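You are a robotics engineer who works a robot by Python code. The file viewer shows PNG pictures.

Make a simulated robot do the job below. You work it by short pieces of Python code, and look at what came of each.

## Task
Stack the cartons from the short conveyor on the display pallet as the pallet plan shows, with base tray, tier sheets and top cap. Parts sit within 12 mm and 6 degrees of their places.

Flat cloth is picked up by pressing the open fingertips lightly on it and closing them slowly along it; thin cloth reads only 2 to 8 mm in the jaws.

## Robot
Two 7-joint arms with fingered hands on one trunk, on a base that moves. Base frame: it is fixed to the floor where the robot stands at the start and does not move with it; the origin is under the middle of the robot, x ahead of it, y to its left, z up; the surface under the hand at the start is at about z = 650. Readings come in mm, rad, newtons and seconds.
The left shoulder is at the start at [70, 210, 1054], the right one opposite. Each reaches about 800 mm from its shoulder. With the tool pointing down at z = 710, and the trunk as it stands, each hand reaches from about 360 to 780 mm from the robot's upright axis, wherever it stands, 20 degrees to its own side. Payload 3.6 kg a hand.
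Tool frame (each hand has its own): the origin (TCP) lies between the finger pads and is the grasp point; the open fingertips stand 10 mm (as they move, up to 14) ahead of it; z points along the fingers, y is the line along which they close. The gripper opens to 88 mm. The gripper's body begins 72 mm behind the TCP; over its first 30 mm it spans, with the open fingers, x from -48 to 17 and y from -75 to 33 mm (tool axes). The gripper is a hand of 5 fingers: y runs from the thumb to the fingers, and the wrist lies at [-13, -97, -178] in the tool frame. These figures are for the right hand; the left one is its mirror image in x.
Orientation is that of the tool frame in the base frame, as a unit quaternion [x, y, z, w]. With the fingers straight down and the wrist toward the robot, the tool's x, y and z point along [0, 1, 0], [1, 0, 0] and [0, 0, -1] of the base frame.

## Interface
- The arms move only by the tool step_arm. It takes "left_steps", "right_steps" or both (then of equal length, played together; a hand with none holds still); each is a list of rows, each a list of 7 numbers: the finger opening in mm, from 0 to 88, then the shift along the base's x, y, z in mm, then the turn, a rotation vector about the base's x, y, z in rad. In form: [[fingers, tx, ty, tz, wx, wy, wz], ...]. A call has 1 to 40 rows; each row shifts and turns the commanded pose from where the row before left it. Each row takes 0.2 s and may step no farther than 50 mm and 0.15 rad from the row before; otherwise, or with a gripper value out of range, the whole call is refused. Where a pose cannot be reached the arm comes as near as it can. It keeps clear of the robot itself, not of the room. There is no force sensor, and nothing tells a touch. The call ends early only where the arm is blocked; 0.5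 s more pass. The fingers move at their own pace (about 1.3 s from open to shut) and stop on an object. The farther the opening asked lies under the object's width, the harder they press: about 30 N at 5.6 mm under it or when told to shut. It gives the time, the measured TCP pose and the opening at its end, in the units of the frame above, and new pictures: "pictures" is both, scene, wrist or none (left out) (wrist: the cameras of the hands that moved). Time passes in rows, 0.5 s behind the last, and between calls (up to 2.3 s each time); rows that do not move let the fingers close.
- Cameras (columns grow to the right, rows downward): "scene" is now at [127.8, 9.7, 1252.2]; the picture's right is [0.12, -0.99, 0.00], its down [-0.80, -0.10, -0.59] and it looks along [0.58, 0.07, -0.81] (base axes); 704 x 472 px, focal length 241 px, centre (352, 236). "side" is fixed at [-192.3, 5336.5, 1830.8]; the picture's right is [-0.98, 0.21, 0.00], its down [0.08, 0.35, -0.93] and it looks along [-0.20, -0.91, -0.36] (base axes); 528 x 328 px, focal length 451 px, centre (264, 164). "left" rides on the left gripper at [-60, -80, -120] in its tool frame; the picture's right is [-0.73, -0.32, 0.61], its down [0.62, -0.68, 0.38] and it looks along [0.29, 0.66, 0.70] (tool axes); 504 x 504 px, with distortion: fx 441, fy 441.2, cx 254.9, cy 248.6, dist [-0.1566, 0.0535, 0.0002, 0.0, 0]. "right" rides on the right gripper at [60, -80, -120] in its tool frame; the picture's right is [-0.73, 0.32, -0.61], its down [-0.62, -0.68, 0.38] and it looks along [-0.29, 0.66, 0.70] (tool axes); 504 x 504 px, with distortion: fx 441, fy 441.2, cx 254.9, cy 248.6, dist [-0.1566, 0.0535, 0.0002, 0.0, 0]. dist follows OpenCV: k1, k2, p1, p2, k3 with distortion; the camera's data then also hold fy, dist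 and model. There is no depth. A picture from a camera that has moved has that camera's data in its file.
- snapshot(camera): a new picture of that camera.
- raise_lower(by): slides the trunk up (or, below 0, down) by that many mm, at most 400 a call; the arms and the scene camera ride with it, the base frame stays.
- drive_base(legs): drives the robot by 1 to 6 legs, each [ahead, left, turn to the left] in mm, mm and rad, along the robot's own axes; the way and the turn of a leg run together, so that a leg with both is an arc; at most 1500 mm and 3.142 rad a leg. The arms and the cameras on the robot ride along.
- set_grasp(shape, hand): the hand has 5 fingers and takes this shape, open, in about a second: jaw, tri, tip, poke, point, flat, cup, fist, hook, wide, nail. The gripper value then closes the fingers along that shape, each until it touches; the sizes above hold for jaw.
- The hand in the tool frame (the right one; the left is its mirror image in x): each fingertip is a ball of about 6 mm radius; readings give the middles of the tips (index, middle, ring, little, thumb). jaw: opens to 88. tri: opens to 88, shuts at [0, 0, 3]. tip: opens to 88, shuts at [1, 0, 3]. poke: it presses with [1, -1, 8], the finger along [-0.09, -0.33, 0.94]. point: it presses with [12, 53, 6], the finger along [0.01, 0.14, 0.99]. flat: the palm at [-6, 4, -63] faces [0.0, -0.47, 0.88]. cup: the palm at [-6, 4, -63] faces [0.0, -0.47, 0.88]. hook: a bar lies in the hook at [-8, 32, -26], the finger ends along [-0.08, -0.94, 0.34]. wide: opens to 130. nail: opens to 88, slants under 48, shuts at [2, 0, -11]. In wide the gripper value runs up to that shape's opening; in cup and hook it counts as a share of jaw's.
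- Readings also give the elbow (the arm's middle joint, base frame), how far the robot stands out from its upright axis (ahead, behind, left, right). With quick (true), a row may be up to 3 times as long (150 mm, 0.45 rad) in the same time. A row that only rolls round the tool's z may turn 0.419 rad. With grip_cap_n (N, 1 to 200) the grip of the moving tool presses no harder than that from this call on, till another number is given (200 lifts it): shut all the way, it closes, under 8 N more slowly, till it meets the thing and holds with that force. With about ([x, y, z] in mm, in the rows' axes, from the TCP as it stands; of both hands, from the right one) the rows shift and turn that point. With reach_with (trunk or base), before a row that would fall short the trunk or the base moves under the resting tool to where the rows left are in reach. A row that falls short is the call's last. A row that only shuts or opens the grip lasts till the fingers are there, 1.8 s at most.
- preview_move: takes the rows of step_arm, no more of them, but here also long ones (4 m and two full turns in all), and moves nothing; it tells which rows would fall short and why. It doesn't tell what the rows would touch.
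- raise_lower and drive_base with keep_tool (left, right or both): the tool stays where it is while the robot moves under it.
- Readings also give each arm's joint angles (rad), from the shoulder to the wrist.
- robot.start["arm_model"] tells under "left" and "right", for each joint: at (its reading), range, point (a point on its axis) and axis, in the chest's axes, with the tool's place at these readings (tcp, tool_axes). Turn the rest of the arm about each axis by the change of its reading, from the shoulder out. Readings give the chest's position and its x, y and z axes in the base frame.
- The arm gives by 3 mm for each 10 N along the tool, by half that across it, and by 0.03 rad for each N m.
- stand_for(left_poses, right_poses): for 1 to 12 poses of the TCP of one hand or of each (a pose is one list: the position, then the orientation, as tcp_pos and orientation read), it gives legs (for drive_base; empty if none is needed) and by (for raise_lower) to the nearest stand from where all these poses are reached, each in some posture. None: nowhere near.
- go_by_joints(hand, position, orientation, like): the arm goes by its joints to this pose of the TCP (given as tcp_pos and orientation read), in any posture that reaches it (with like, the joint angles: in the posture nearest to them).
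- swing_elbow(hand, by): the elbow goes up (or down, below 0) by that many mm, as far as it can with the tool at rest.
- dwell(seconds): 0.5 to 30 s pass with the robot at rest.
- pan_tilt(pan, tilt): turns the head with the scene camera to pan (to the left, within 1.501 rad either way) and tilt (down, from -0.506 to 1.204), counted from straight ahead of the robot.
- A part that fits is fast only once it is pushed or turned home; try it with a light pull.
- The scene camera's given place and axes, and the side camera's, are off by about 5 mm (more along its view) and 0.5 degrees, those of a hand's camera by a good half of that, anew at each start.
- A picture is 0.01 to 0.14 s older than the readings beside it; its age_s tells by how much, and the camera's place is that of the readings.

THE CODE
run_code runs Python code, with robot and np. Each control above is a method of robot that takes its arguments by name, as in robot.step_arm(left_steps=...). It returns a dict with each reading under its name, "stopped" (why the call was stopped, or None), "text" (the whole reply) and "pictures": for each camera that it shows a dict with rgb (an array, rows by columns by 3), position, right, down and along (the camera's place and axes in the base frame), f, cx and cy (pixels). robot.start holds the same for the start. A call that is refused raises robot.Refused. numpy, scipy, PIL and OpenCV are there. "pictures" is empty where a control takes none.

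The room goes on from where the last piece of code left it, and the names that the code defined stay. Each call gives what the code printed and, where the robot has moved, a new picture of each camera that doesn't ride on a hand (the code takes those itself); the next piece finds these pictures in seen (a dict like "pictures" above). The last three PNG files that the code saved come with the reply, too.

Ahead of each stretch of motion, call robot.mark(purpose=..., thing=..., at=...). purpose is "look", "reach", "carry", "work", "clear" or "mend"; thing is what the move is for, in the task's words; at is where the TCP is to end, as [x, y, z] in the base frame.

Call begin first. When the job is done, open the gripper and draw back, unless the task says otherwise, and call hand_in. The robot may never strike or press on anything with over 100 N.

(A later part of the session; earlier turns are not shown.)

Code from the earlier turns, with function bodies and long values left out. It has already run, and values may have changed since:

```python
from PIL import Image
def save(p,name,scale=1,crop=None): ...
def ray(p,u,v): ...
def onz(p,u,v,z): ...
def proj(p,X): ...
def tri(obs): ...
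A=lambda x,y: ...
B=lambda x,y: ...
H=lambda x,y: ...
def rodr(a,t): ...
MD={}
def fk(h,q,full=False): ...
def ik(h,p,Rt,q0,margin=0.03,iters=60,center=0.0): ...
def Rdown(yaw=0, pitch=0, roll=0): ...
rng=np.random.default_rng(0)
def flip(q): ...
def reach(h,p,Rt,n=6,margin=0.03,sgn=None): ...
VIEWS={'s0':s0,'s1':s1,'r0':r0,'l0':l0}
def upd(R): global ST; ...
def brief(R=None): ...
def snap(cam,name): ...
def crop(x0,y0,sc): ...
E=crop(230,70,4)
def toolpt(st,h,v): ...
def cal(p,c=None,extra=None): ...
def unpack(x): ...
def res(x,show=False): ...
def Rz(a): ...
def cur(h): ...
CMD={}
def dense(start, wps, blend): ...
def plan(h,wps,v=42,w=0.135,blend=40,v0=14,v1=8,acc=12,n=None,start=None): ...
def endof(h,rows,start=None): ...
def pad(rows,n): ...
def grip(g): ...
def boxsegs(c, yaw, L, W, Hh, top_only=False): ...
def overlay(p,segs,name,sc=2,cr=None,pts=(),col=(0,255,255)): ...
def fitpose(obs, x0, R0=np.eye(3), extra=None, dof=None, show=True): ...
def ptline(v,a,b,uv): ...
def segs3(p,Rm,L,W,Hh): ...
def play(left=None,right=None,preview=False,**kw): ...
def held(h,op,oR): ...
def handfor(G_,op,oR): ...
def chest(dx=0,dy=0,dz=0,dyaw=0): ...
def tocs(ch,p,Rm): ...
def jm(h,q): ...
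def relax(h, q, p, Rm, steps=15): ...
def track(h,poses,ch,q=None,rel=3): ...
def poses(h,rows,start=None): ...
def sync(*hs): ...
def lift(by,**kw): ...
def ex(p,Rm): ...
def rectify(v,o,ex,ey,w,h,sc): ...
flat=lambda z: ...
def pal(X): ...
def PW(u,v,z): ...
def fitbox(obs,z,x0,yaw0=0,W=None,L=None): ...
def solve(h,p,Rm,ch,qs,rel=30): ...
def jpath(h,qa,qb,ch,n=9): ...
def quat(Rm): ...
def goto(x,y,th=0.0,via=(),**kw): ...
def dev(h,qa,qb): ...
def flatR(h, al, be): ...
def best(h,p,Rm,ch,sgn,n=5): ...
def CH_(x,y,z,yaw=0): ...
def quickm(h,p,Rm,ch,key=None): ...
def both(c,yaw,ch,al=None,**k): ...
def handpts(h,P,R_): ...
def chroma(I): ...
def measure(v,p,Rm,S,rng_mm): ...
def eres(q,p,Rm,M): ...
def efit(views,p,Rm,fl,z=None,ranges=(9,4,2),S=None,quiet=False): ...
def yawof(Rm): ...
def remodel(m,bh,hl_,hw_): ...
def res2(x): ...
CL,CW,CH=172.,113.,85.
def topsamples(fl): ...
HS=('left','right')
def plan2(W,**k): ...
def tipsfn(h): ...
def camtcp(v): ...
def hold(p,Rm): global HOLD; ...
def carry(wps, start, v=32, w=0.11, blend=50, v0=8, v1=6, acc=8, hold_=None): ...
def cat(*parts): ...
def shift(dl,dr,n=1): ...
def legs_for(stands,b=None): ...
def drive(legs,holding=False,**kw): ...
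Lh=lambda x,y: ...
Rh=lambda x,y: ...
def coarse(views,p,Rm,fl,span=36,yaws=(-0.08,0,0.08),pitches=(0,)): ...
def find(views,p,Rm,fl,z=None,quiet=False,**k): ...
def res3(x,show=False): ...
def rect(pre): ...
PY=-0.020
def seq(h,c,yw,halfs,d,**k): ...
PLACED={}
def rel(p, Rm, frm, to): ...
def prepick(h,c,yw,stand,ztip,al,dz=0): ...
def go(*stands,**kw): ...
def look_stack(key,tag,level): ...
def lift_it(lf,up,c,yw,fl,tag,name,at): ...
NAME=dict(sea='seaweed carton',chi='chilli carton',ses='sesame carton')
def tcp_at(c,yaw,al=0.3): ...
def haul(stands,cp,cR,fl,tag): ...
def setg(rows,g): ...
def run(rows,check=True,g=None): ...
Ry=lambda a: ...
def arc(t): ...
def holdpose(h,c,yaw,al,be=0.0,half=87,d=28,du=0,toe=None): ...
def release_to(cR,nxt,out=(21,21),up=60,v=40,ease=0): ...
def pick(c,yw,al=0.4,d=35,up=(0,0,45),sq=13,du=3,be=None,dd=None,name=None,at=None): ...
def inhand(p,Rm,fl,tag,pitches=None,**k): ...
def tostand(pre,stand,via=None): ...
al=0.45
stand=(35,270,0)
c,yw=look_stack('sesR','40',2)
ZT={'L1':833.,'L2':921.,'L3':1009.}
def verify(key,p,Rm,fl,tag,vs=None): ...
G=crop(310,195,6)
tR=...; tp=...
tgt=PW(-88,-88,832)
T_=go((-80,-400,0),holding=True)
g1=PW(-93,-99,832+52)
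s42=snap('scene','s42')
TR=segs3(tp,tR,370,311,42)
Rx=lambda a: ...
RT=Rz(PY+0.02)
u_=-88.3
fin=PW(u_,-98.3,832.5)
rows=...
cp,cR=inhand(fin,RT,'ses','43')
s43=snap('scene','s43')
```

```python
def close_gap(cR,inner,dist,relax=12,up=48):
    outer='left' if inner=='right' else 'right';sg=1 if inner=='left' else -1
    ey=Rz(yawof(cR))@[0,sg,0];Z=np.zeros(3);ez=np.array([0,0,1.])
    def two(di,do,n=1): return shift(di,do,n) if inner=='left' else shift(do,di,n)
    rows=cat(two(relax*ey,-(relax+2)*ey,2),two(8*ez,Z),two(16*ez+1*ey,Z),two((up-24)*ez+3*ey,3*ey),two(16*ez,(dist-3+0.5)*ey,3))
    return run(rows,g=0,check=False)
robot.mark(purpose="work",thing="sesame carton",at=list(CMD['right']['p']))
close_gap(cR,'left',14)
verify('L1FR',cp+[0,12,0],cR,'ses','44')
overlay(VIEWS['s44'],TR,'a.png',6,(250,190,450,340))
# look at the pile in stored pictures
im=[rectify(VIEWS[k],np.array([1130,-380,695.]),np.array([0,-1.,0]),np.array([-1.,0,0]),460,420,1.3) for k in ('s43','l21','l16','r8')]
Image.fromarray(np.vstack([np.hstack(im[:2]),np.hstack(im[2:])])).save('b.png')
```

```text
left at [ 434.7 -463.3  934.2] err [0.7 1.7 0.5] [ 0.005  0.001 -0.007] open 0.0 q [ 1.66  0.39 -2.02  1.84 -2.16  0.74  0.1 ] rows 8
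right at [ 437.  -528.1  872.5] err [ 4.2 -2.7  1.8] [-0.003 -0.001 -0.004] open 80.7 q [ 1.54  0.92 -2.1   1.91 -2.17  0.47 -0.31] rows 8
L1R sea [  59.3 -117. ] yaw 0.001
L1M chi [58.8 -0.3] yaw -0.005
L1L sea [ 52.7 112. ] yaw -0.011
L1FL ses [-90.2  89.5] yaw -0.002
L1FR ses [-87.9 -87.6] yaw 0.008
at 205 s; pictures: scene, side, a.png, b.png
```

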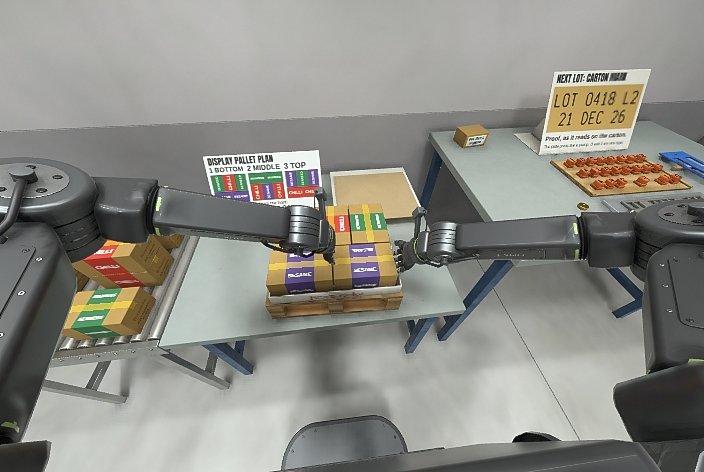

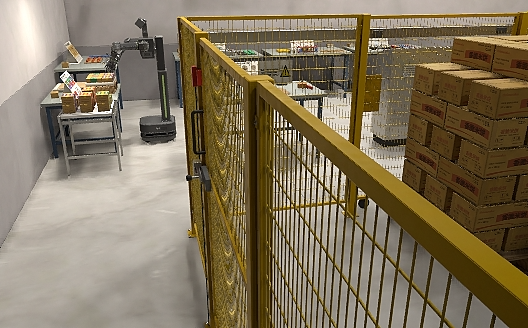

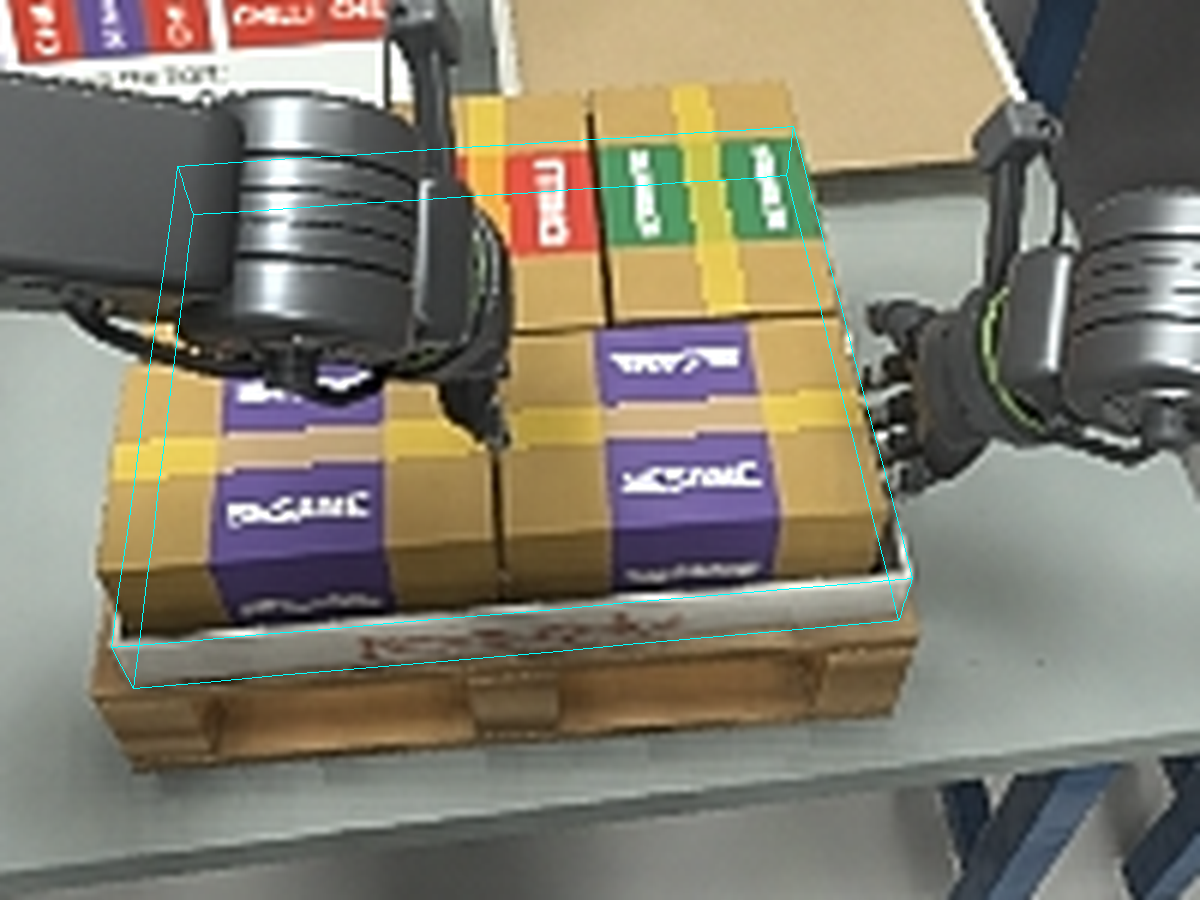

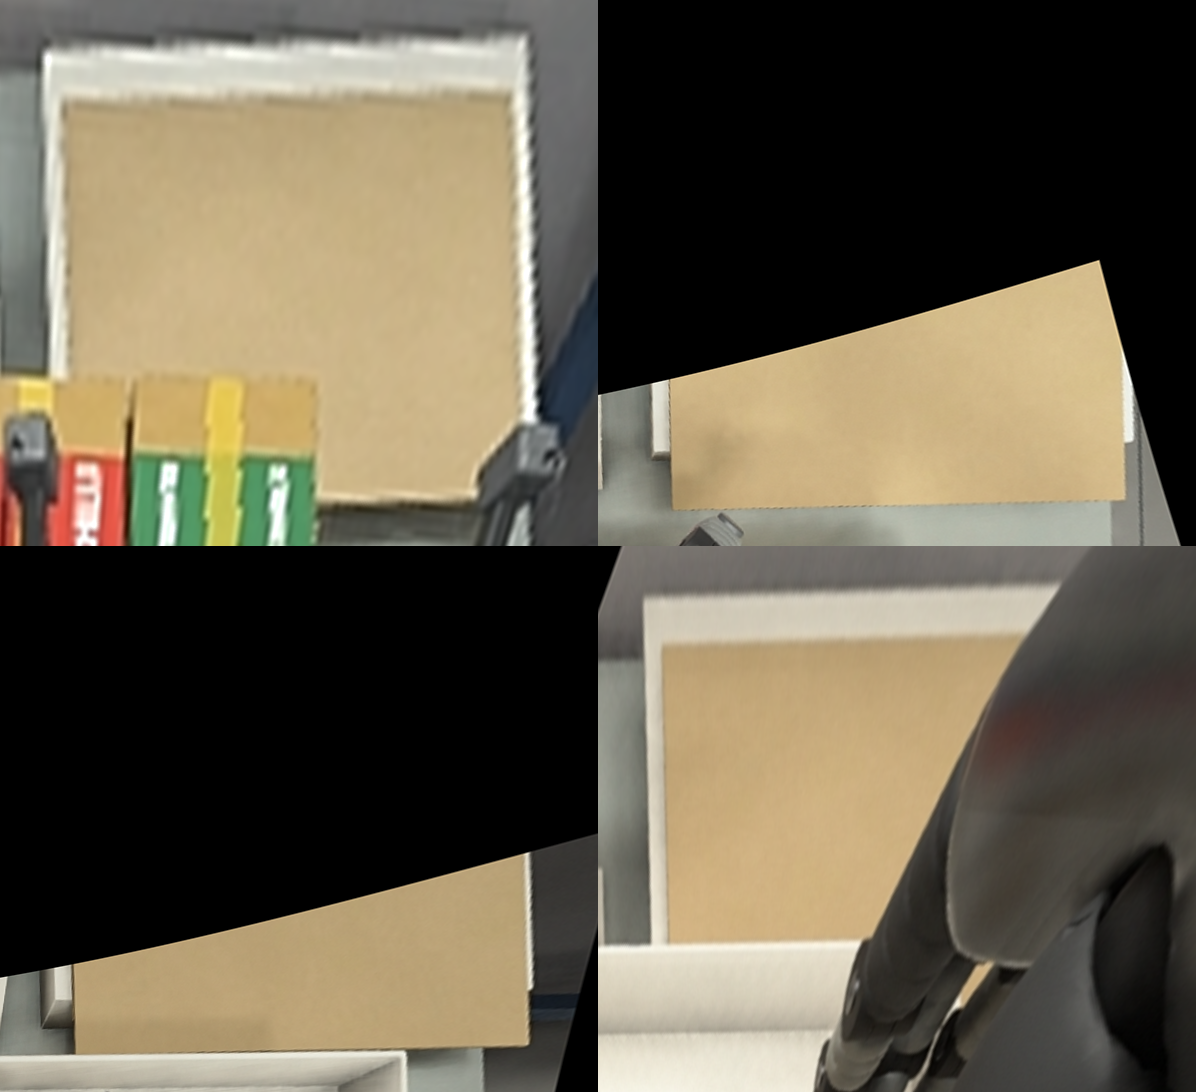

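```python
def enh(v,cr,sc,gain=3):
    im=Image.fromarray(v['rgb']).crop(cr);im=im.resize((im.width*sc,im.height*sc),Image.BICUBIC);a=np.array(im).astype(float)
    return np.clip((a-np.array([200,172,120]))*gain+128,0,255).astype(np.uint8),np.array(im)
a,b=enh(VIEWS['l21'],(185,0,265,120),7,2);c_,d_=enh(VIEWS['l31'],(330,0,410,120),7,2)
Image.fromarray(np.hstack([b,d_])).save('a.png')
a,b=enh(VIEWS['r21'],(0,0,200,290),3,3);c_,d_=enh(VIEWS['r8'],(215,0,415,290),3,3)
Image.fromarray(np.hstack([a,c_])).save('b.png')
a,b=enh(VIEWS['l39'],(370,260,480,370),5,2);c_,d_=enh(VIEWS['r39'],(320,0,430,110),5,2);e_,f_=enh(VIEWS['r3'],(45,170,155,280),5,2);g_,h_=enh(VIEWS['r4'],(0,394,110,504),5,2)
Image.fromarray(np.vstack([np.hstack([b,d_]),np.hstack([f_,h_])])).save('c.png')
```

```text
at 205 s; pictures: a.png, b.png, c.png
```

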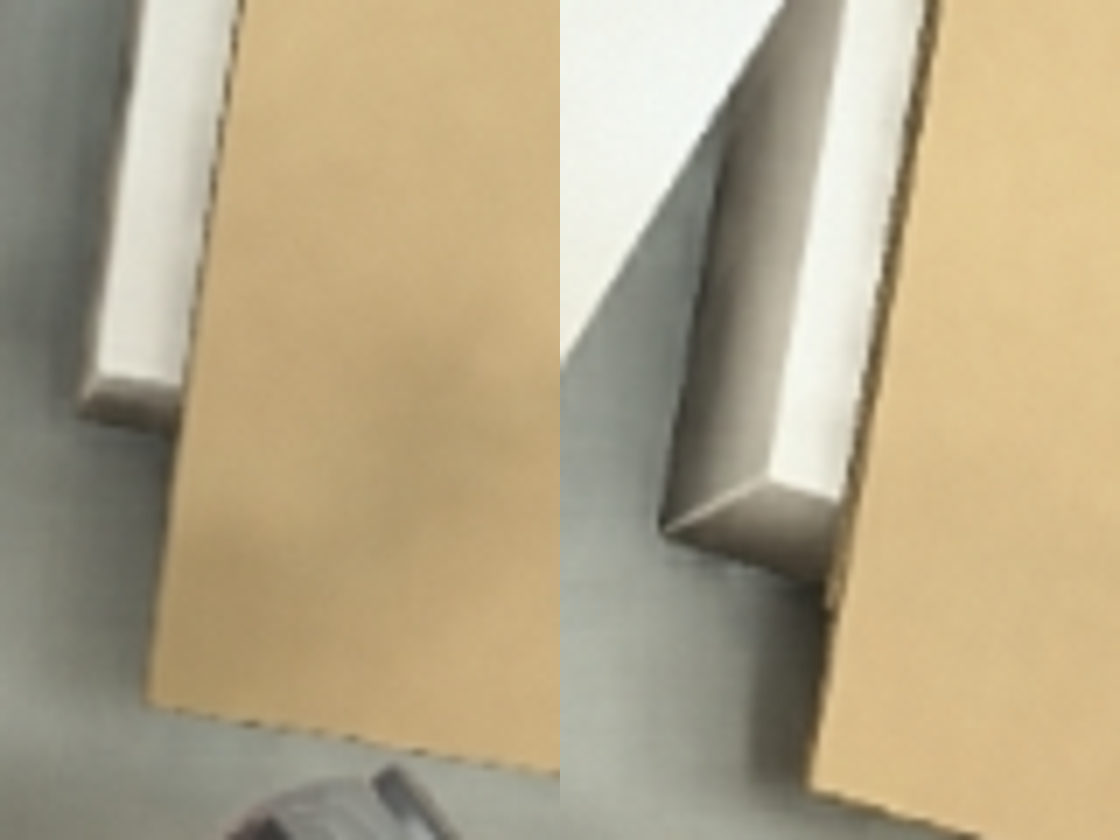

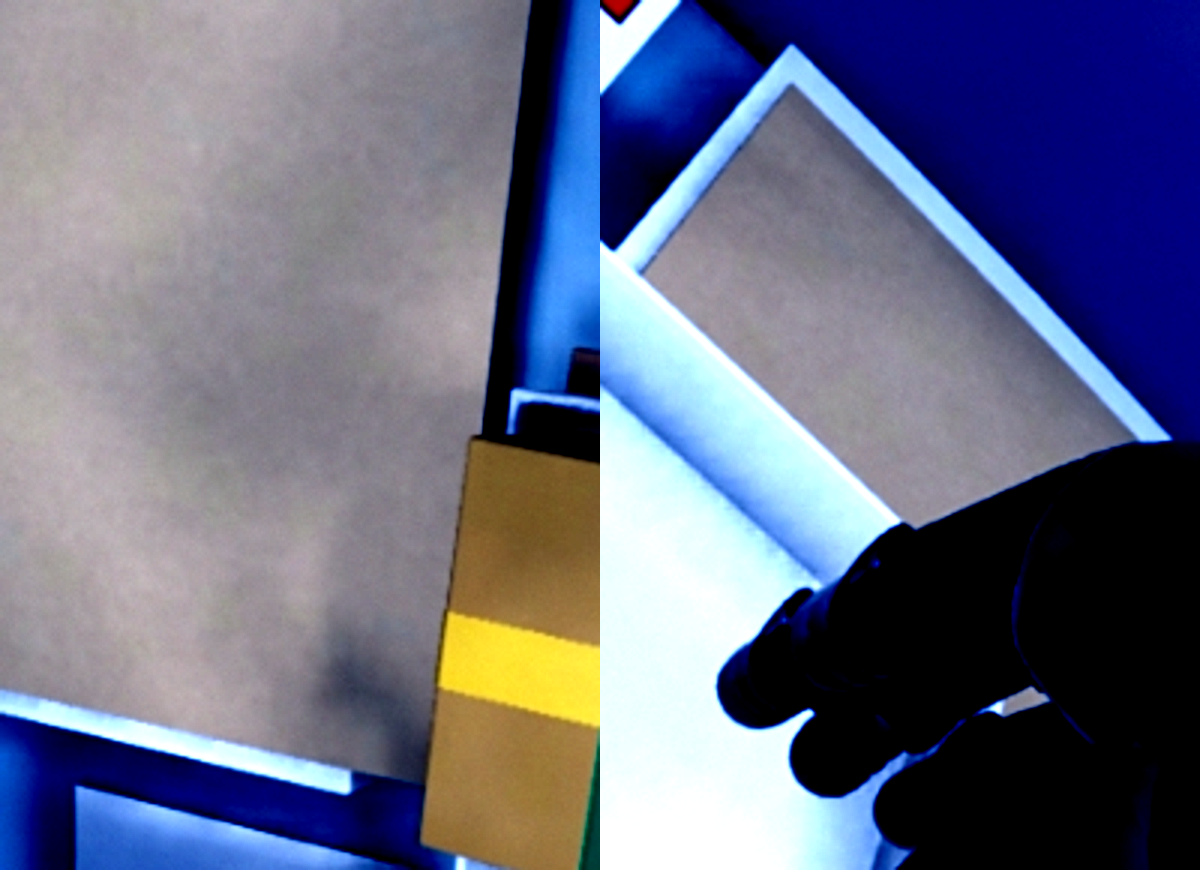

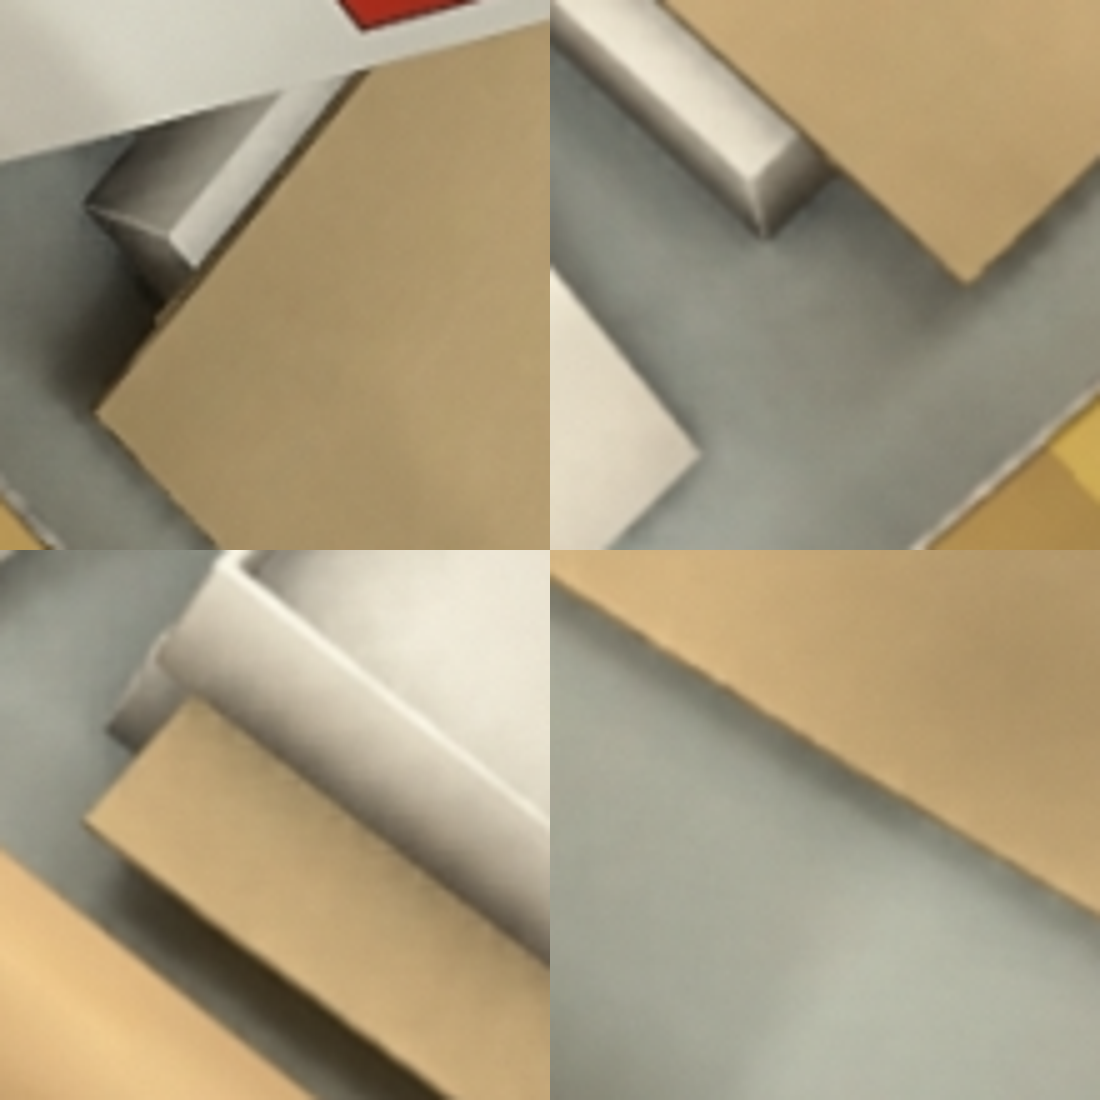

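```python
a7=crop(185,0,7);b7=lambda x,y:crop(330,0,7)(x-560,y);c5=crop(370,260,5);d5=lambda x,y:crop(320,0,5)(x-550,y);e5=lambda x,y:crop(45,170,5)(x,y-550)
V=lambda k:cal(VIEWS[k])
SFL,r_=tri([(V('l21'),*a7(147,704)),(V('l31'),*b7(809,787)),(V('l39'),*c5(95,411)),(V('r39'),*d5(967,286)),(V('r3'),*e5(85,820))]);print('sheet fl',SFL,r_)
CFL,r_=tri([(V('l21'),*a7(98,374)),(V('l31'),*b7(769,477)),(V('l39'),*c5(169,234)),(V('r39'),*d5(752,178))]);print('cap fl',CFL,r_)
X,r_=tri([(V('l21'),*a7(78,410)),(V('l31'),*b7(662,534)),(V('l39'),*c5(85,205)),(V('r39'),*d5(766,238))]);print('cap fl0',X,r_)
X,r_=tri([(V('l31'),*b7(826,607)),(V('l39'),*c5(155,322))]);print('lower sheet fl',X,r_)
SFR,r_=tri([(V('l21'),*H(971,308)),(V('l16'),*H(977,222)),(V('s3'),*E(866,575))]);print('sheet fr',SFR,r_)
print(onz(V('l21'),*H(971,308),SFL[2]),onz(V('l16'),*H(977,222),SFL[2]))
def Rpalmup(yaw=0,down=0,roll=0):
    R0=np.array([[0,-1,0],[0,0,-1],[1,0,0.]]).T
    return Rz(yaw)@Ry(down)@Rx(roll)@R0
for sd_ in ((110,-480,0),(110,-430,0),(100,-400,-0.15)):
    print(sd_,[quickm('right',np.array([755,-690,695.]),Rpalmup(0.02,dn),CH_(*sd_[:2],1193,sd_[2])) for dn in (0.2,)])
for sd_ in ((-150,-330,0),(-200,-330,0),(-120,-400,0),(-80,-330,0)):
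    print(sd_,[quickm('right',np.array([382,-486,838.]),Rpalmup(PY,dn),CH_(*sd_[:2],1193,sd_[2])) for dn in (-0.15,0.1)])
```

```text
sheet fl [ 738.655 -436.957  695.41 ] [array([-0.1, -0.6]), array([0.5, 0.8]), array([ 0.6, -0.4]), array([-0.2,  0.1]), array([-0.9,  0.5])]
cap fl [ 785.002 -423.474  688.969] [array([ 0.3, -1. ]), array([0.3, 0.9]), array([ 0.3, -0.2]), array([-0.2,  1.1])]
cap fl0 [ 785.497 -423.791  651.527] [array([0.2, 0.1]), array([0.5, 0.7]), array([ 0.6, -0.8]), array([-0.1,  0.9])]
lower sheet fl [ 765.318 -432.352  696.627] [array([-0.5,  0.8]), array([ 0.7, -0.4])]
sheet fr [ 746.227 -783.252  696.495] [array([-0.9,  0.1]), array([ 0.1, -0.4]), array([ 0.2, -0.1])]
[ 746.734 -785.352  695.41 ] [ 746.397 -784.554  695.41 ]
(110, -480, 0) [(np.float64(0.0034210011271165186), array([ 1.004,  0.412, -1.923,  0.935, -2.859,  0.46 ,  1.627]))]
(110, -430, 0) [(np.float64(0.06321701065826257), array([ 0.716,  0.501, -1.254,  0.923, -2.799,  0.452,  0.967]))]
(100, -400, -0.15) [(np.float64(0.4177281354291382), array([ 0.826,  0.193, -1.212,  0.453, -2.33 ,  0.291,  0.315]))]
(-150, -330, 0) [(-1, None), (-1, None)]
(-200, -330, 0) [(-1, None), (np.float64(0.007007702479977507), array([ 1.631,  0.366, -2.528,  1.747, -2.855,  0.927,  2.304]))]
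(-120, -400, 0) [(-1, None), (np.float64(0.06767221000344215), array([ 1.587,  0.202, -2.482,  1.938, -2.795,  1.235,  2.414]))]
(-80, -330, 0) [(-1, None), (-1, None)]
at 205 s; pictures: none, as the robot has not moved
```

```python
def sols(h,p,Rm,ch,n=60,sgn=1):
    pc,Rc=tocs(ch,p,Rm);out=[];rg=MD[h]['rg']
    for k in range(n):
        q,ep,er=ik(h,pc,Rc,rng.uniform(rg[:,0]*0.8,rg[:,1]*0.8),0.02,40)
        if ep<1 and er<0.005 and (sgn is None or q[5]*sgn>0):
            e=ch[0]+ch[1]@fk(h,q,True)[2][3];out.append((e[2],e,q))
    out.sort(key=lambda t:t[0]);last=None
    for z,e,q in out:
        if last is None or np.abs(q-last).max()>0.45: print('   elb',e.round(),'q',q.round(2),'m',jm(h,q).min().round(2));last=q
print('pick');sols('right',np.array([755,-690,695.]),Rpalmup(0.02,0.2),CH_(110,-430,1193))
for sd_,dn in (((-200,-330),0.0),((-200,-400),0.0),((-150,-280),0.1)):
    print('place',sd_,dn);sols('right',np.array([382,-486,838.]),Rpalmup(PY,dn),CH_(*sd_,1193))
```

```text
pick
   elb [ 340. -735.  949.] q [ 0.51  0.37 -0.68  0.92 -2.84  0.53  0.48] m 0.02
   elb [ 370. -764.  986.] q [ 0.72  0.5  -1.26  0.92 -2.8   0.45  0.97] m 0.06
   elb [ 403. -766. 1025.] q [ 0.95  0.51 -1.8   0.92 -2.84  0.38  1.48] m 0.02
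   elb [ 423. -560. 1025.] q [ 1.   -0.35  1.92  0.92  2.84  0.53 -1.66] m 0.02
   elb [ 448. -585. 1057.] q [ 1.17 -0.25  2.38  0.92  2.8   0.47 -2.06] m 0.06
place (-200, -330) 0.0
place (-200, -400) 0.0
   elb [ -75. -549.  897.] q [ 0.1  -0.18 -0.27  1.66  2.71  0.91  0.35] m 0.15
   elb [ -27. -646.  906.] q [ 0.27  0.17 -0.66  1.66  2.82  1.07  0.81] m 0.04
   elb [ -86. -494.  912.] q [ 0.06 -0.38 -0.08  1.66  2.69  0.82  0.09] m 0.02
   elb [ 172. -650. 1163.] q [ 1.54  0.19 -2.46  1.66 -2.84  1.09  2.34] m 0.02
place (-150, -280) 0.1
at 205 s; pictures: none, as the robot has not moved
```

```python
def qm(h,p,Rm,ch,starts):
    pc,Rc=tocs(ch,p,Rm);bm,bq=-1,None
    for qs in starts:
        q,ep,er=ik(h,pc,Rc,np.array(qs),0.0,40)
        if ep<1 and er<0.005 and q[5]>0:
            q=relax(h,q,pc,Rc,12);m=jm(h,q).min()
            if m>bm: bm,bq=m,q
    return round(float(bm),2),None if bq is None else bq.round(1)
SS=[[1,0.4,-1.4,1,-2,0.5,1.0],[1.4,0.5,-2,1.8,-2.3,0.8,1.8]]
for zt in (980,1040,1100):
    print('trunk',zt)
    for sd_ in ((40,-430,0),(60,-380,0),(20,-400,-0.15)):
        print('  pick',sd_,qm('right',np.array([755,-690,695.]),Rpalmup(0.02,0.2),CH_(*sd_[:2],zt,sd_[2]),SS),qm('right',np.array([720,-690,900.]),Rpalmup(0.02,-0.1),CH_(*sd_[:2],zt,sd_[2]),SS))
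    for sd_ in ((-200,-330,0),(-260,-330,0),(-200,-400,0),(-200,-250,-0.3)):
        print('  place',sd_,[qm('right',np.array([382,-486,838.]),Rpalmup(PY,dn),CH_(*sd_[:2],zt,sd_[2]),SS) for dn in (-0.1,0.1)])
```

```text
trunk 980
  pick (40, -430, 0) (0.62, array([ 1.5,  0.7, -1.9,  1.3, -2.2,  0.6,  1. ])) (0.45, array([ 1.8,  0.9, -1.9,  1.8, -2.4,  0.8,  1.2]))
  pick (60, -380, 0) (0.62, array([ 1.5,  0.8, -1.9,  1.3, -2.2,  0.6,  1. ])) (0.48, array([ 1.8,  1.1, -1.9,  1.8, -2.4,  0.8,  1.1]))
  pick (20, -400, -0.15) (0.76, array([ 1.3,  0.4, -1.6,  0.8, -2. ,  0.7,  0.5])) (0.58, array([ 1.8,  0.7, -1.9,  1.5, -2.3,  0.7,  1.1]))
  place (-200, -330, 0) [(0.18, array([ 1.9,  0.7, -2.2,  2.1, -2.7,  1.2,  1.9])), (0.3, array([ 1.9,  0.7, -2.1,  2.1, -2.4,  1.1,  1.7]))]
  place (-260, -330, 0) [(0.22, array([ 1.8,  0.7, -2.1,  1.9, -2.6,  1.1,  1.7])), (0.39, array([ 1.8,  0.6, -2. ,  1.8, -2.3,  1. ,  1.5]))]
  place (-200, -400, 0) [(0.22, array([ 2. ,  0.4, -2.3,  2. , -2.6,  1.2,  2.1])), (0.3, array([ 2. ,  0.4, -2.2,  2. , -2.3,  1.1,  1.9]))]
  place (-200, -250, -0.3) [(0.19, array([ 1.7,  0.6, -1.9,  1.9, -2.7,  0.9,  1.6])), (0.49, array([ 1.8,  0.5, -1.9,  1.8, -2.3,  0.9,  1.4]))]
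trunk 1040
  pick (40, -430, 0) (0.59, array([ 1.3,  0.6, -1.9,  1.1, -2.3,  0.5,  1.1])) (0.27, array([ 1.6,  0.9, -1.9,  1.7, -2.6,  0.8,  1.4]))
  pick (60, -380, 0) (0.58, array([ 1.3,  0.7, -1.9,  1.2, -2.3,  0.5,  1. ])) (0.31, array([ 1.3,  1.1, -1.4,  1.8, -2.6,  0.8,  1.1]))
  pick (20, -400, -0.15) (0.56, array([ 1.2,  0.3, -1.6,  0.6, -2. ,  0.5,  0.4])) (0.4, array([ 1.6,  0.7, -1.9,  1.5, -2.5,  0.6,  1.2]))
  place (-200, -330, 0) [(0.03, array([ 1.9,  0.5, -2.4,  2.1, -2.8,  1.1,  2.2])), (0.3, array([ 1.8,  0.7, -2.1,  2. , -2.5,  1.1,  1.7]))]
  place (-260, -330, 0) [(0.09, array([ 1.8,  0.5, -2.3,  1.8, -2.8,  1. ,  2. ])), (0.4, array([ 1.7,  0.6, -2. ,  1.8, -2.5,  1. ,  1.6]))]
  place (-200, -400, 0) [(0.16, array([ 1.9,  0.3, -2.3,  2. , -2.7,  1.2,  2.2])), (0.28, array([ 1.8,  0.4, -2.2,  1.9, -2.4,  1.1,  1.9]))]
  place (-200, -250, -0.3) [(0.02, array([ 1.6,  0.5, -2. ,  1.8, -2.8,  0.9,  1.6])), (0.41, array([ 1.6,  0.5, -2. ,  1.8, -2.5,  0.9,  1.4]))]
trunk 1100
  pick (40, -430, 0) (0.57, array([ 1.2,  0.5, -1.9,  0.9, -2.3,  0.4,  1.1])) (0.1, array([ 1.2,  0.9, -1.4,  1.7, -2.8,  0.8,  1.2]))
  pick (60, -380, 0) (0.54, array([ 1.2,  0.6, -1.9,  1. , -2.3,  0.4,  1.1])) (0.15, array([ 1. ,  1. , -1.2,  1.7, -2.7,  0.8,  1. ]))
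  pick (20, -400, -0.15) (-1.0, None) (0.24, array([ 1.3,  0.7, -1.5,  1.4, -2.6,  0.7,  1.1]))
  place (-200, -330, 0) [(-1.0, None), (0.17, array([ 1.6,  0.7, -2.1,  1.9, -2.7,  1.1,  1.8]))]
  place (-260, -330, 0) [(-1.0, None), (0.26, array([ 1.6,  0.6, -2. ,  1.7, -2.6,  1. ,  1.7]))]
  place (-200, -400, 0) [(0.07, array([ 1.8,  0.2, -2.5,  1.9, -2.8,  1.2,  2.4])), (0.27, array([ 1.7,  0.4, -2.2,  1.9, -2.6,  1.1,  2. ]))]
  place (-200, -250, -0.3) [(-1.0, None), (0.25, array([ 1.5,  0.5, -2. ,  1.7, -2.6,  0.9,  1.5]))]
at 205 s; pictures: none, as the robot has not moved
```

```python
def intool(k,uv,x):
    v=VIEWS[k];P,Rh_=camtcp(v);o,d=ray(cal(v),*H(*uv));o=Rh_.T@(o-P);d=Rh_.T@d;return (o+d*(x-o[0])/d[0]).round(1)
print('open88 PIP',intool('r3',(598,398),13),'DIP',intool('r3',(548,423),12))
print('open45 PIP',intool('r4',(592,405),13),'DIP',intool('r4',(524,467),12),'thumb IP',intool('r4',(403,830),6))
print('shut PIP',intool('r5',(557,495),13),'thumb IP',intool('r5',(455,692),6))
```

```text
open88 PIP [ 13.   38.3 -28.1] DIP [ 12.   45.  -10.6]
open45 PIP [ 13.   37.2 -27. ] DIP [12.  33.2 -9.3] thumb IP [  6.  -35.4 -11.2]
shut PIP [ 13.   14.  -28.1] thumb IP [  6.  -11.9  -8.4]
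at 205 s; pictures: none, as the robot has not moved
```

```python
sync()
SY=0.023;sgp=np.array([759.4,-690,693.9]);RU=Rpalmup(SY,0.2)
stand=(30,-410,0);b=ST['robot x, y, heading'];dzt=1010-ST['chest position'][2]
pr,Rr=rel([675,-700,800-dzt],RU,stand,b)
pl,Rl=rel(*holdpose('left',[510,-170,765-dzt],0,0.3,0,half=86,d=0),stand,b)
p,Rm=CMD['right']['p'],CMD['right']['R'];p2,R2=CMD['left']['p'],CMD['left']['R']
rows=plan2({'right':[(p+[0,-25,3],Rm),(p+[10,-70,70],Rm),(pr,Rr)],'left':[(p2+[0,10,50],R2),(pl,Rl)]},v=40,blend=25)
print([track(h,poses(h,rows[h]),chest())[:2] for h in HS],len(rows['left']))
robot.mark(purpose="reach",thing="tier sheet",at=list(sgp))
run(rows,g=0)
upd(robot.set_grasp(shape='jaw',hand='right'));CMD['right']['g']=88
lift(dzt)
go(stand)
s45=snap('scene','s45');r45=snap('right','r45')
SH=lambda c,yw:boxsegs(c,yw,348,288,3,True)
SC=(SFL+[746.6,-785,695.4])/2+Rz(SY)@[144,0,0]
overlay(s45,SH(SC,SY),'a.png',4,(230,80,530,330));overlay(r45,SH(SC,SY),'r.png',pts=[sgp]);brief()
```

```text
[(np.float64(0.0), np.float64(0.37)), (np.float64(0.0), np.float64(0.48))] 17
left at [ 387.6 -122.5 1014.1] err [-0.1  0.6 -1.3] [-0.002 -0.003 -0.001] open 0.0 q [ 1.99  1.42 -2.08  1.97 -1.29  0.99 -1.18] rows 17
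right at [ 562.3 -687.3  980.3] err [-1.3  1.   0.2] [ 0.004 -0.005  0.001] open 80.7 q [ 1.58  1.   -1.83  1.75 -2.24  0.84  1.04] rows 17
chest [-81.4, -401.3, 1008.4]
clearance 242
base [32.0, -408.4, -0.003] t 215.9
left [ 502.3 -134.3  834.8] [ 0.073  0.847 -0.509  0.133] open 0.0 q [ 2.06  1.41 -2.15  1.98 -1.28  0.98 -1.18] elb [ 176.  102. 1028.]
right [ 673.3 -700.8  801.8] [ 0.552 -0.541  0.442 -0.455] open 85.1 q [ 1.59  1.   -1.83  1.74 -2.24  0.84  1.04] elb [ 290. -860. 1005.]
base [32.0, -408.4, -0.003] chest [32.9, -407.5, 1009.1] t 215.9 stopped None
at 216 s; pictures: scene, side, a.png, r.png
```

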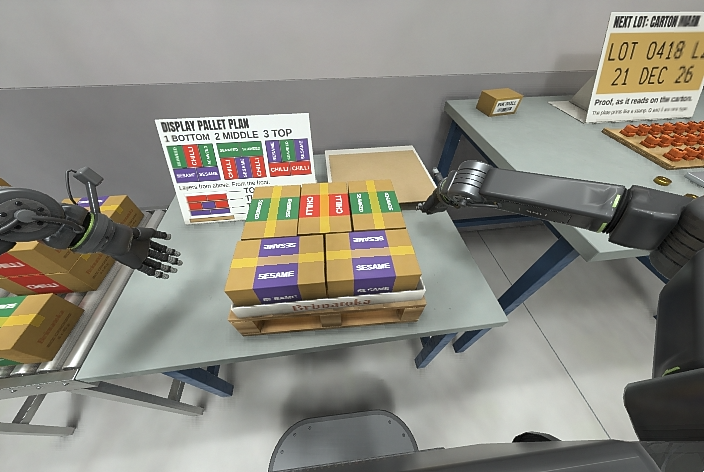

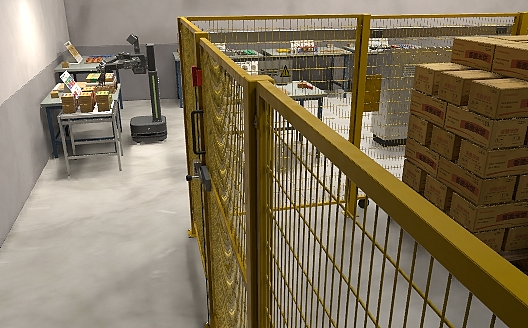

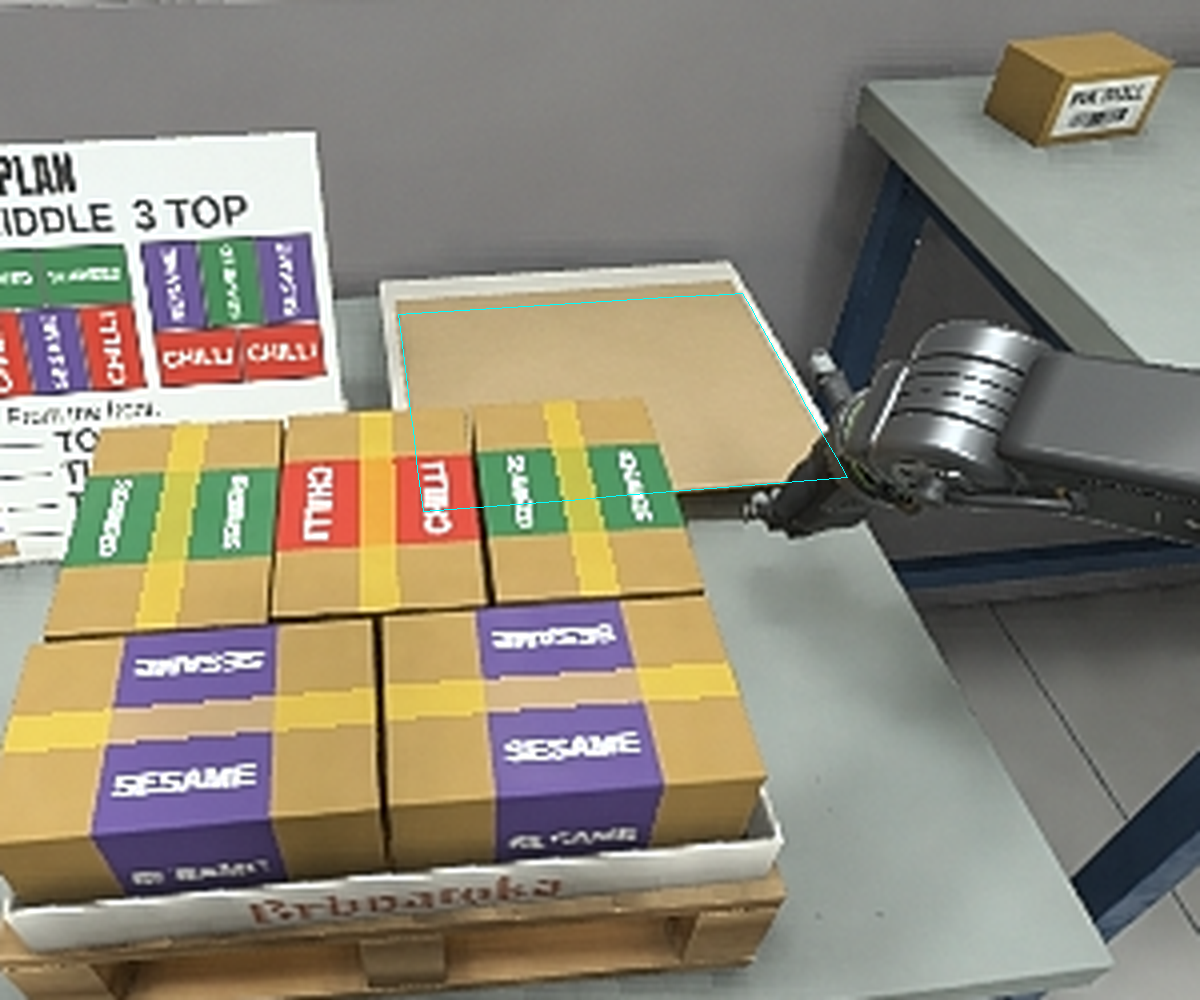

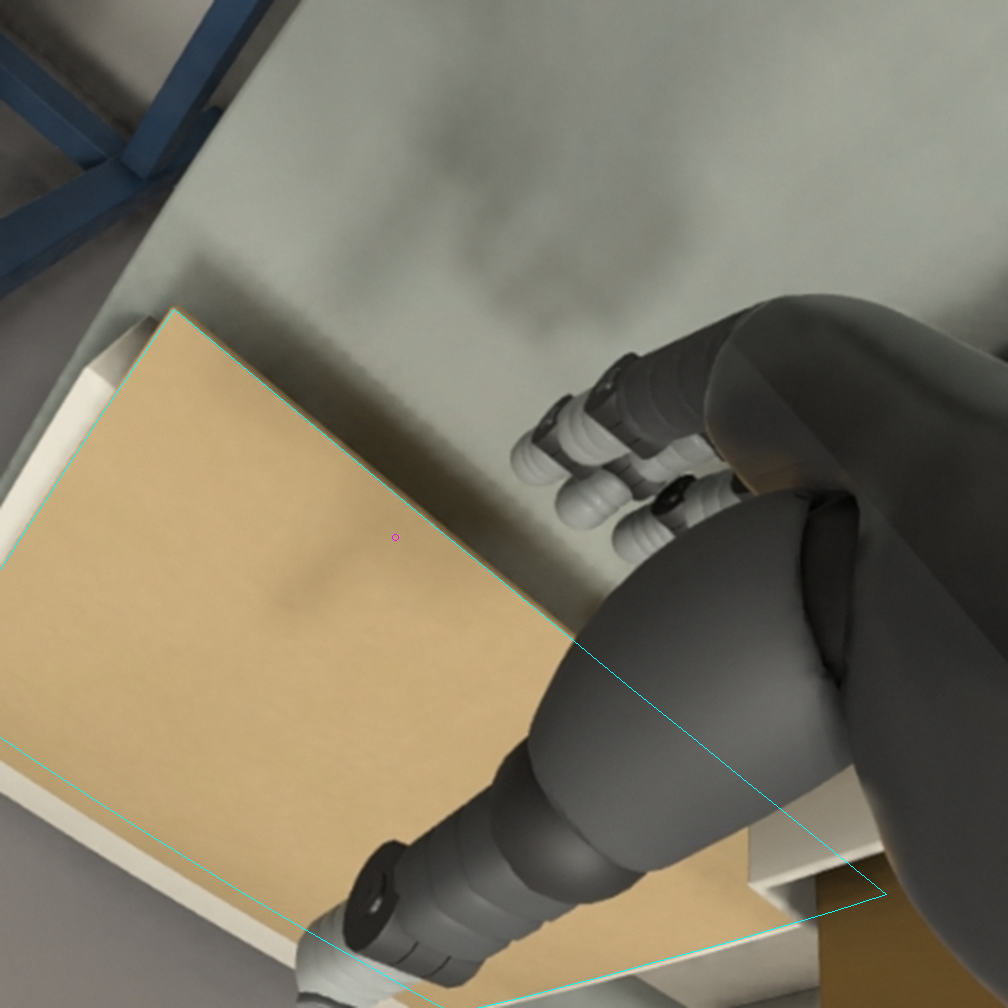

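```python
NB,r_=tri([(V('s3'),588,280),(V('s8'),571,256),(V('s11'),594,156)][:2]+[(V('s43'),514,262)]);print('bench front-left',NB,r_)
print(tri([(V('s45'),*crop(230,80,4)(862,85)),(V('s8'),444,108),(V('s43'),430,132),(V('s17'),292,154)]))
verify('L1FR',PLACED['L1FR'][0],PLACED['L1FR'][1],'ses',None,vs=[s45])
rows=plan('right',[([695,-692,740],RU,22),(sgp+[-40,0,0.5],),(sgp,)],v=22,blend=18,v1=6)
rows=[[22]+r[1:] for r in rows]
w,m,qs=track('right',poses('right',rows),chest());ch=chest();print(w,m,len(rows),(ch[0]+ch[1]@fk('right',qs[-1],True)[2][3]).round(),[p[2].round() for p,_ in poses('right',rows)])
```

```text
bench front-left [ 398.795 -912.202  830.551] [array([ 1.1, -1.6]), array([-0.6,  0. ]), array([-0.3,  1.2])]
(array([1148.589, -901.734,  847.769]), [array([ 0.6, -0.4]), array([0.8, 0.6]), array([-0.7, -0.1]), array([-0.5,  0. ])])
L1R sea [  61.3 -115.4] yaw 0.003
L1M chi [59.5  1.4] yaw -0.009
L1L sea [ 55.9 116.1] yaw 0.016
L1FL ses [-89.9  90.7] yaw 0.022
L1FR ses [-86.3 -86.6] yaw 0.005
0.0 0.52 9 [ 352. -779.  936.] [np.float64(789.0), np.float64(771.0), np.float64(752.0), np.float64(734.0), np.float64(716.0), np.float64(700.0), np.float64(694.0), np.float64(694.0), np.float64(694.0)]
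at 216 s; pictures: none, as the robot has not moved
```

```python
play(right=rows)
r46=snap('right','r46');s46=snap('scene','s46')
print(ST['right_fingertips'],[toolpt(ST,'right',t).round(1) for t in ST['right_fingertips']],ST['right_elbow'])
overlay(r46,SH(SC,SY),'r.png',pts=[sgp])
```

```text
right at [ 761.8 -692.   693.6] err [ 2.4 -2.  -0.3] [ 0.002 -0.006  0.001] open 20.2 q [ 1.38  0.64 -1.87  1.11 -2.14  0.54  0.9 ] rows 9
[[4.5, 17.3, 2.9], [-8.8, 16.5, 3.6], [-23.0, 17.0, 0.3], [-36.0, 18.8, -10.8], [-0.2, -17.4, 3.1]] [array([ 761.4, -696.5,  676.1]), array([ 761.9, -683.2,  676.7]), array([ 758.3, -669. ,  676.9]), array([ 746.7, -656.3,  677.3]), array([ 768.2, -691.7,  710.1])] [356.2, -782.8, 946.7]
at 219 s; pictures: scene, side, r.png
```

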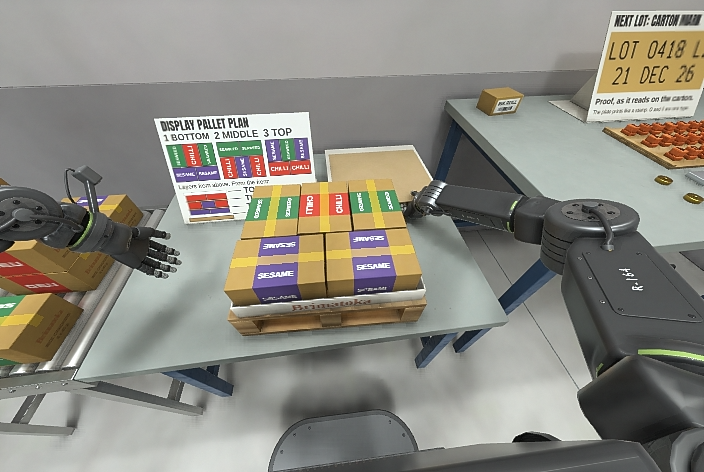

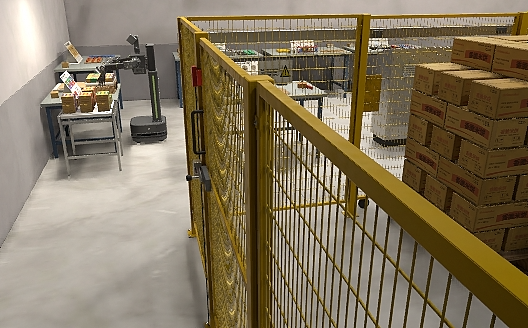

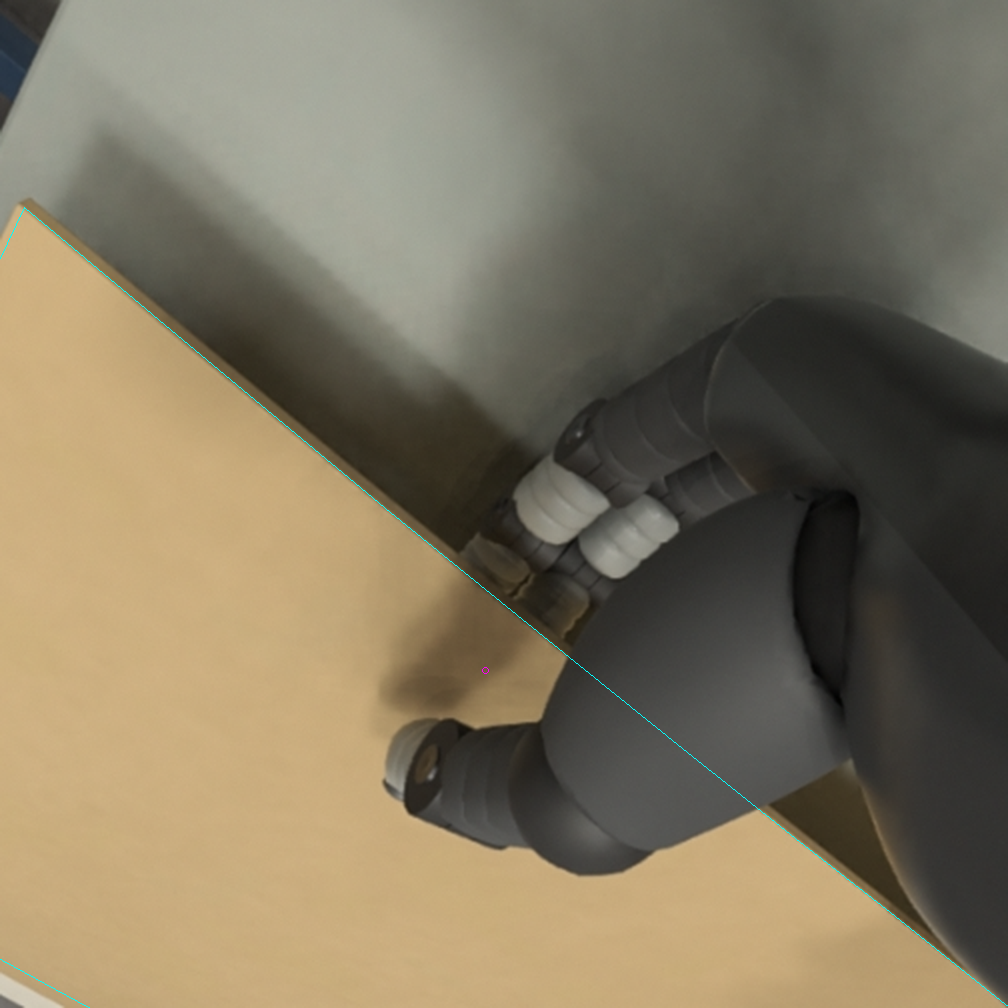

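```python
play(right=[[10,-2,0,0,0,0,0],[0,0,0,0,0,0,0]]);print(ST['right_fingertips'])
robot.mark(purpose="carry",thing="tier sheet",at=[382,-486,836])
p=CMD['right']['p']
rows=plan('right',[(p+[0,0,25],Rpalmup(SY,0.05)),(p+[-8,0,170],Rpalmup(SY,-0.12))],v=24,w=0.06,v0=5,acc=6,blend=20)
play(right=rows);print(ST['right_fingertips'])
r47=snap('right','r47');s47=snap('scene','s47')
save(r47,'r.png',2);save(s47,'a.png',5,(280,80,520,260))
```

```text
right at [ 760.5 -691.2  692.7] err [ 3.1 -1.2 -1.2] [-0.002 -0.009  0.002] open 0.0 q [ 1.38  0.64 -1.87  1.12 -2.16  0.54  0.92] rows 2
[[4.6, 1.0, 3.2], [-10.4, 3.2, 2.0], [-23.4, 2.7, 1.1], [-37.5, 3.8, -9.2], [0.8, -7.4, 2.5]]
right at [ 749.9 -689.7  864.3] err [0.5 0.3 0.4] [-0.004 -0.003 -0.   ] open 0.0 q [ 1.53  0.88 -1.71  1.55 -2.56  0.7   1.19] rows 12
[[4.4, 2.2, 2.9], [-6.8, 2.3, 1.8], [-21.1, 0.9, -0.1], [-35.0, 1.7, -11.7], [1.5, -6.8, 2.3]]
at 223 s; pictures: scene, side, r.png, a.png
```

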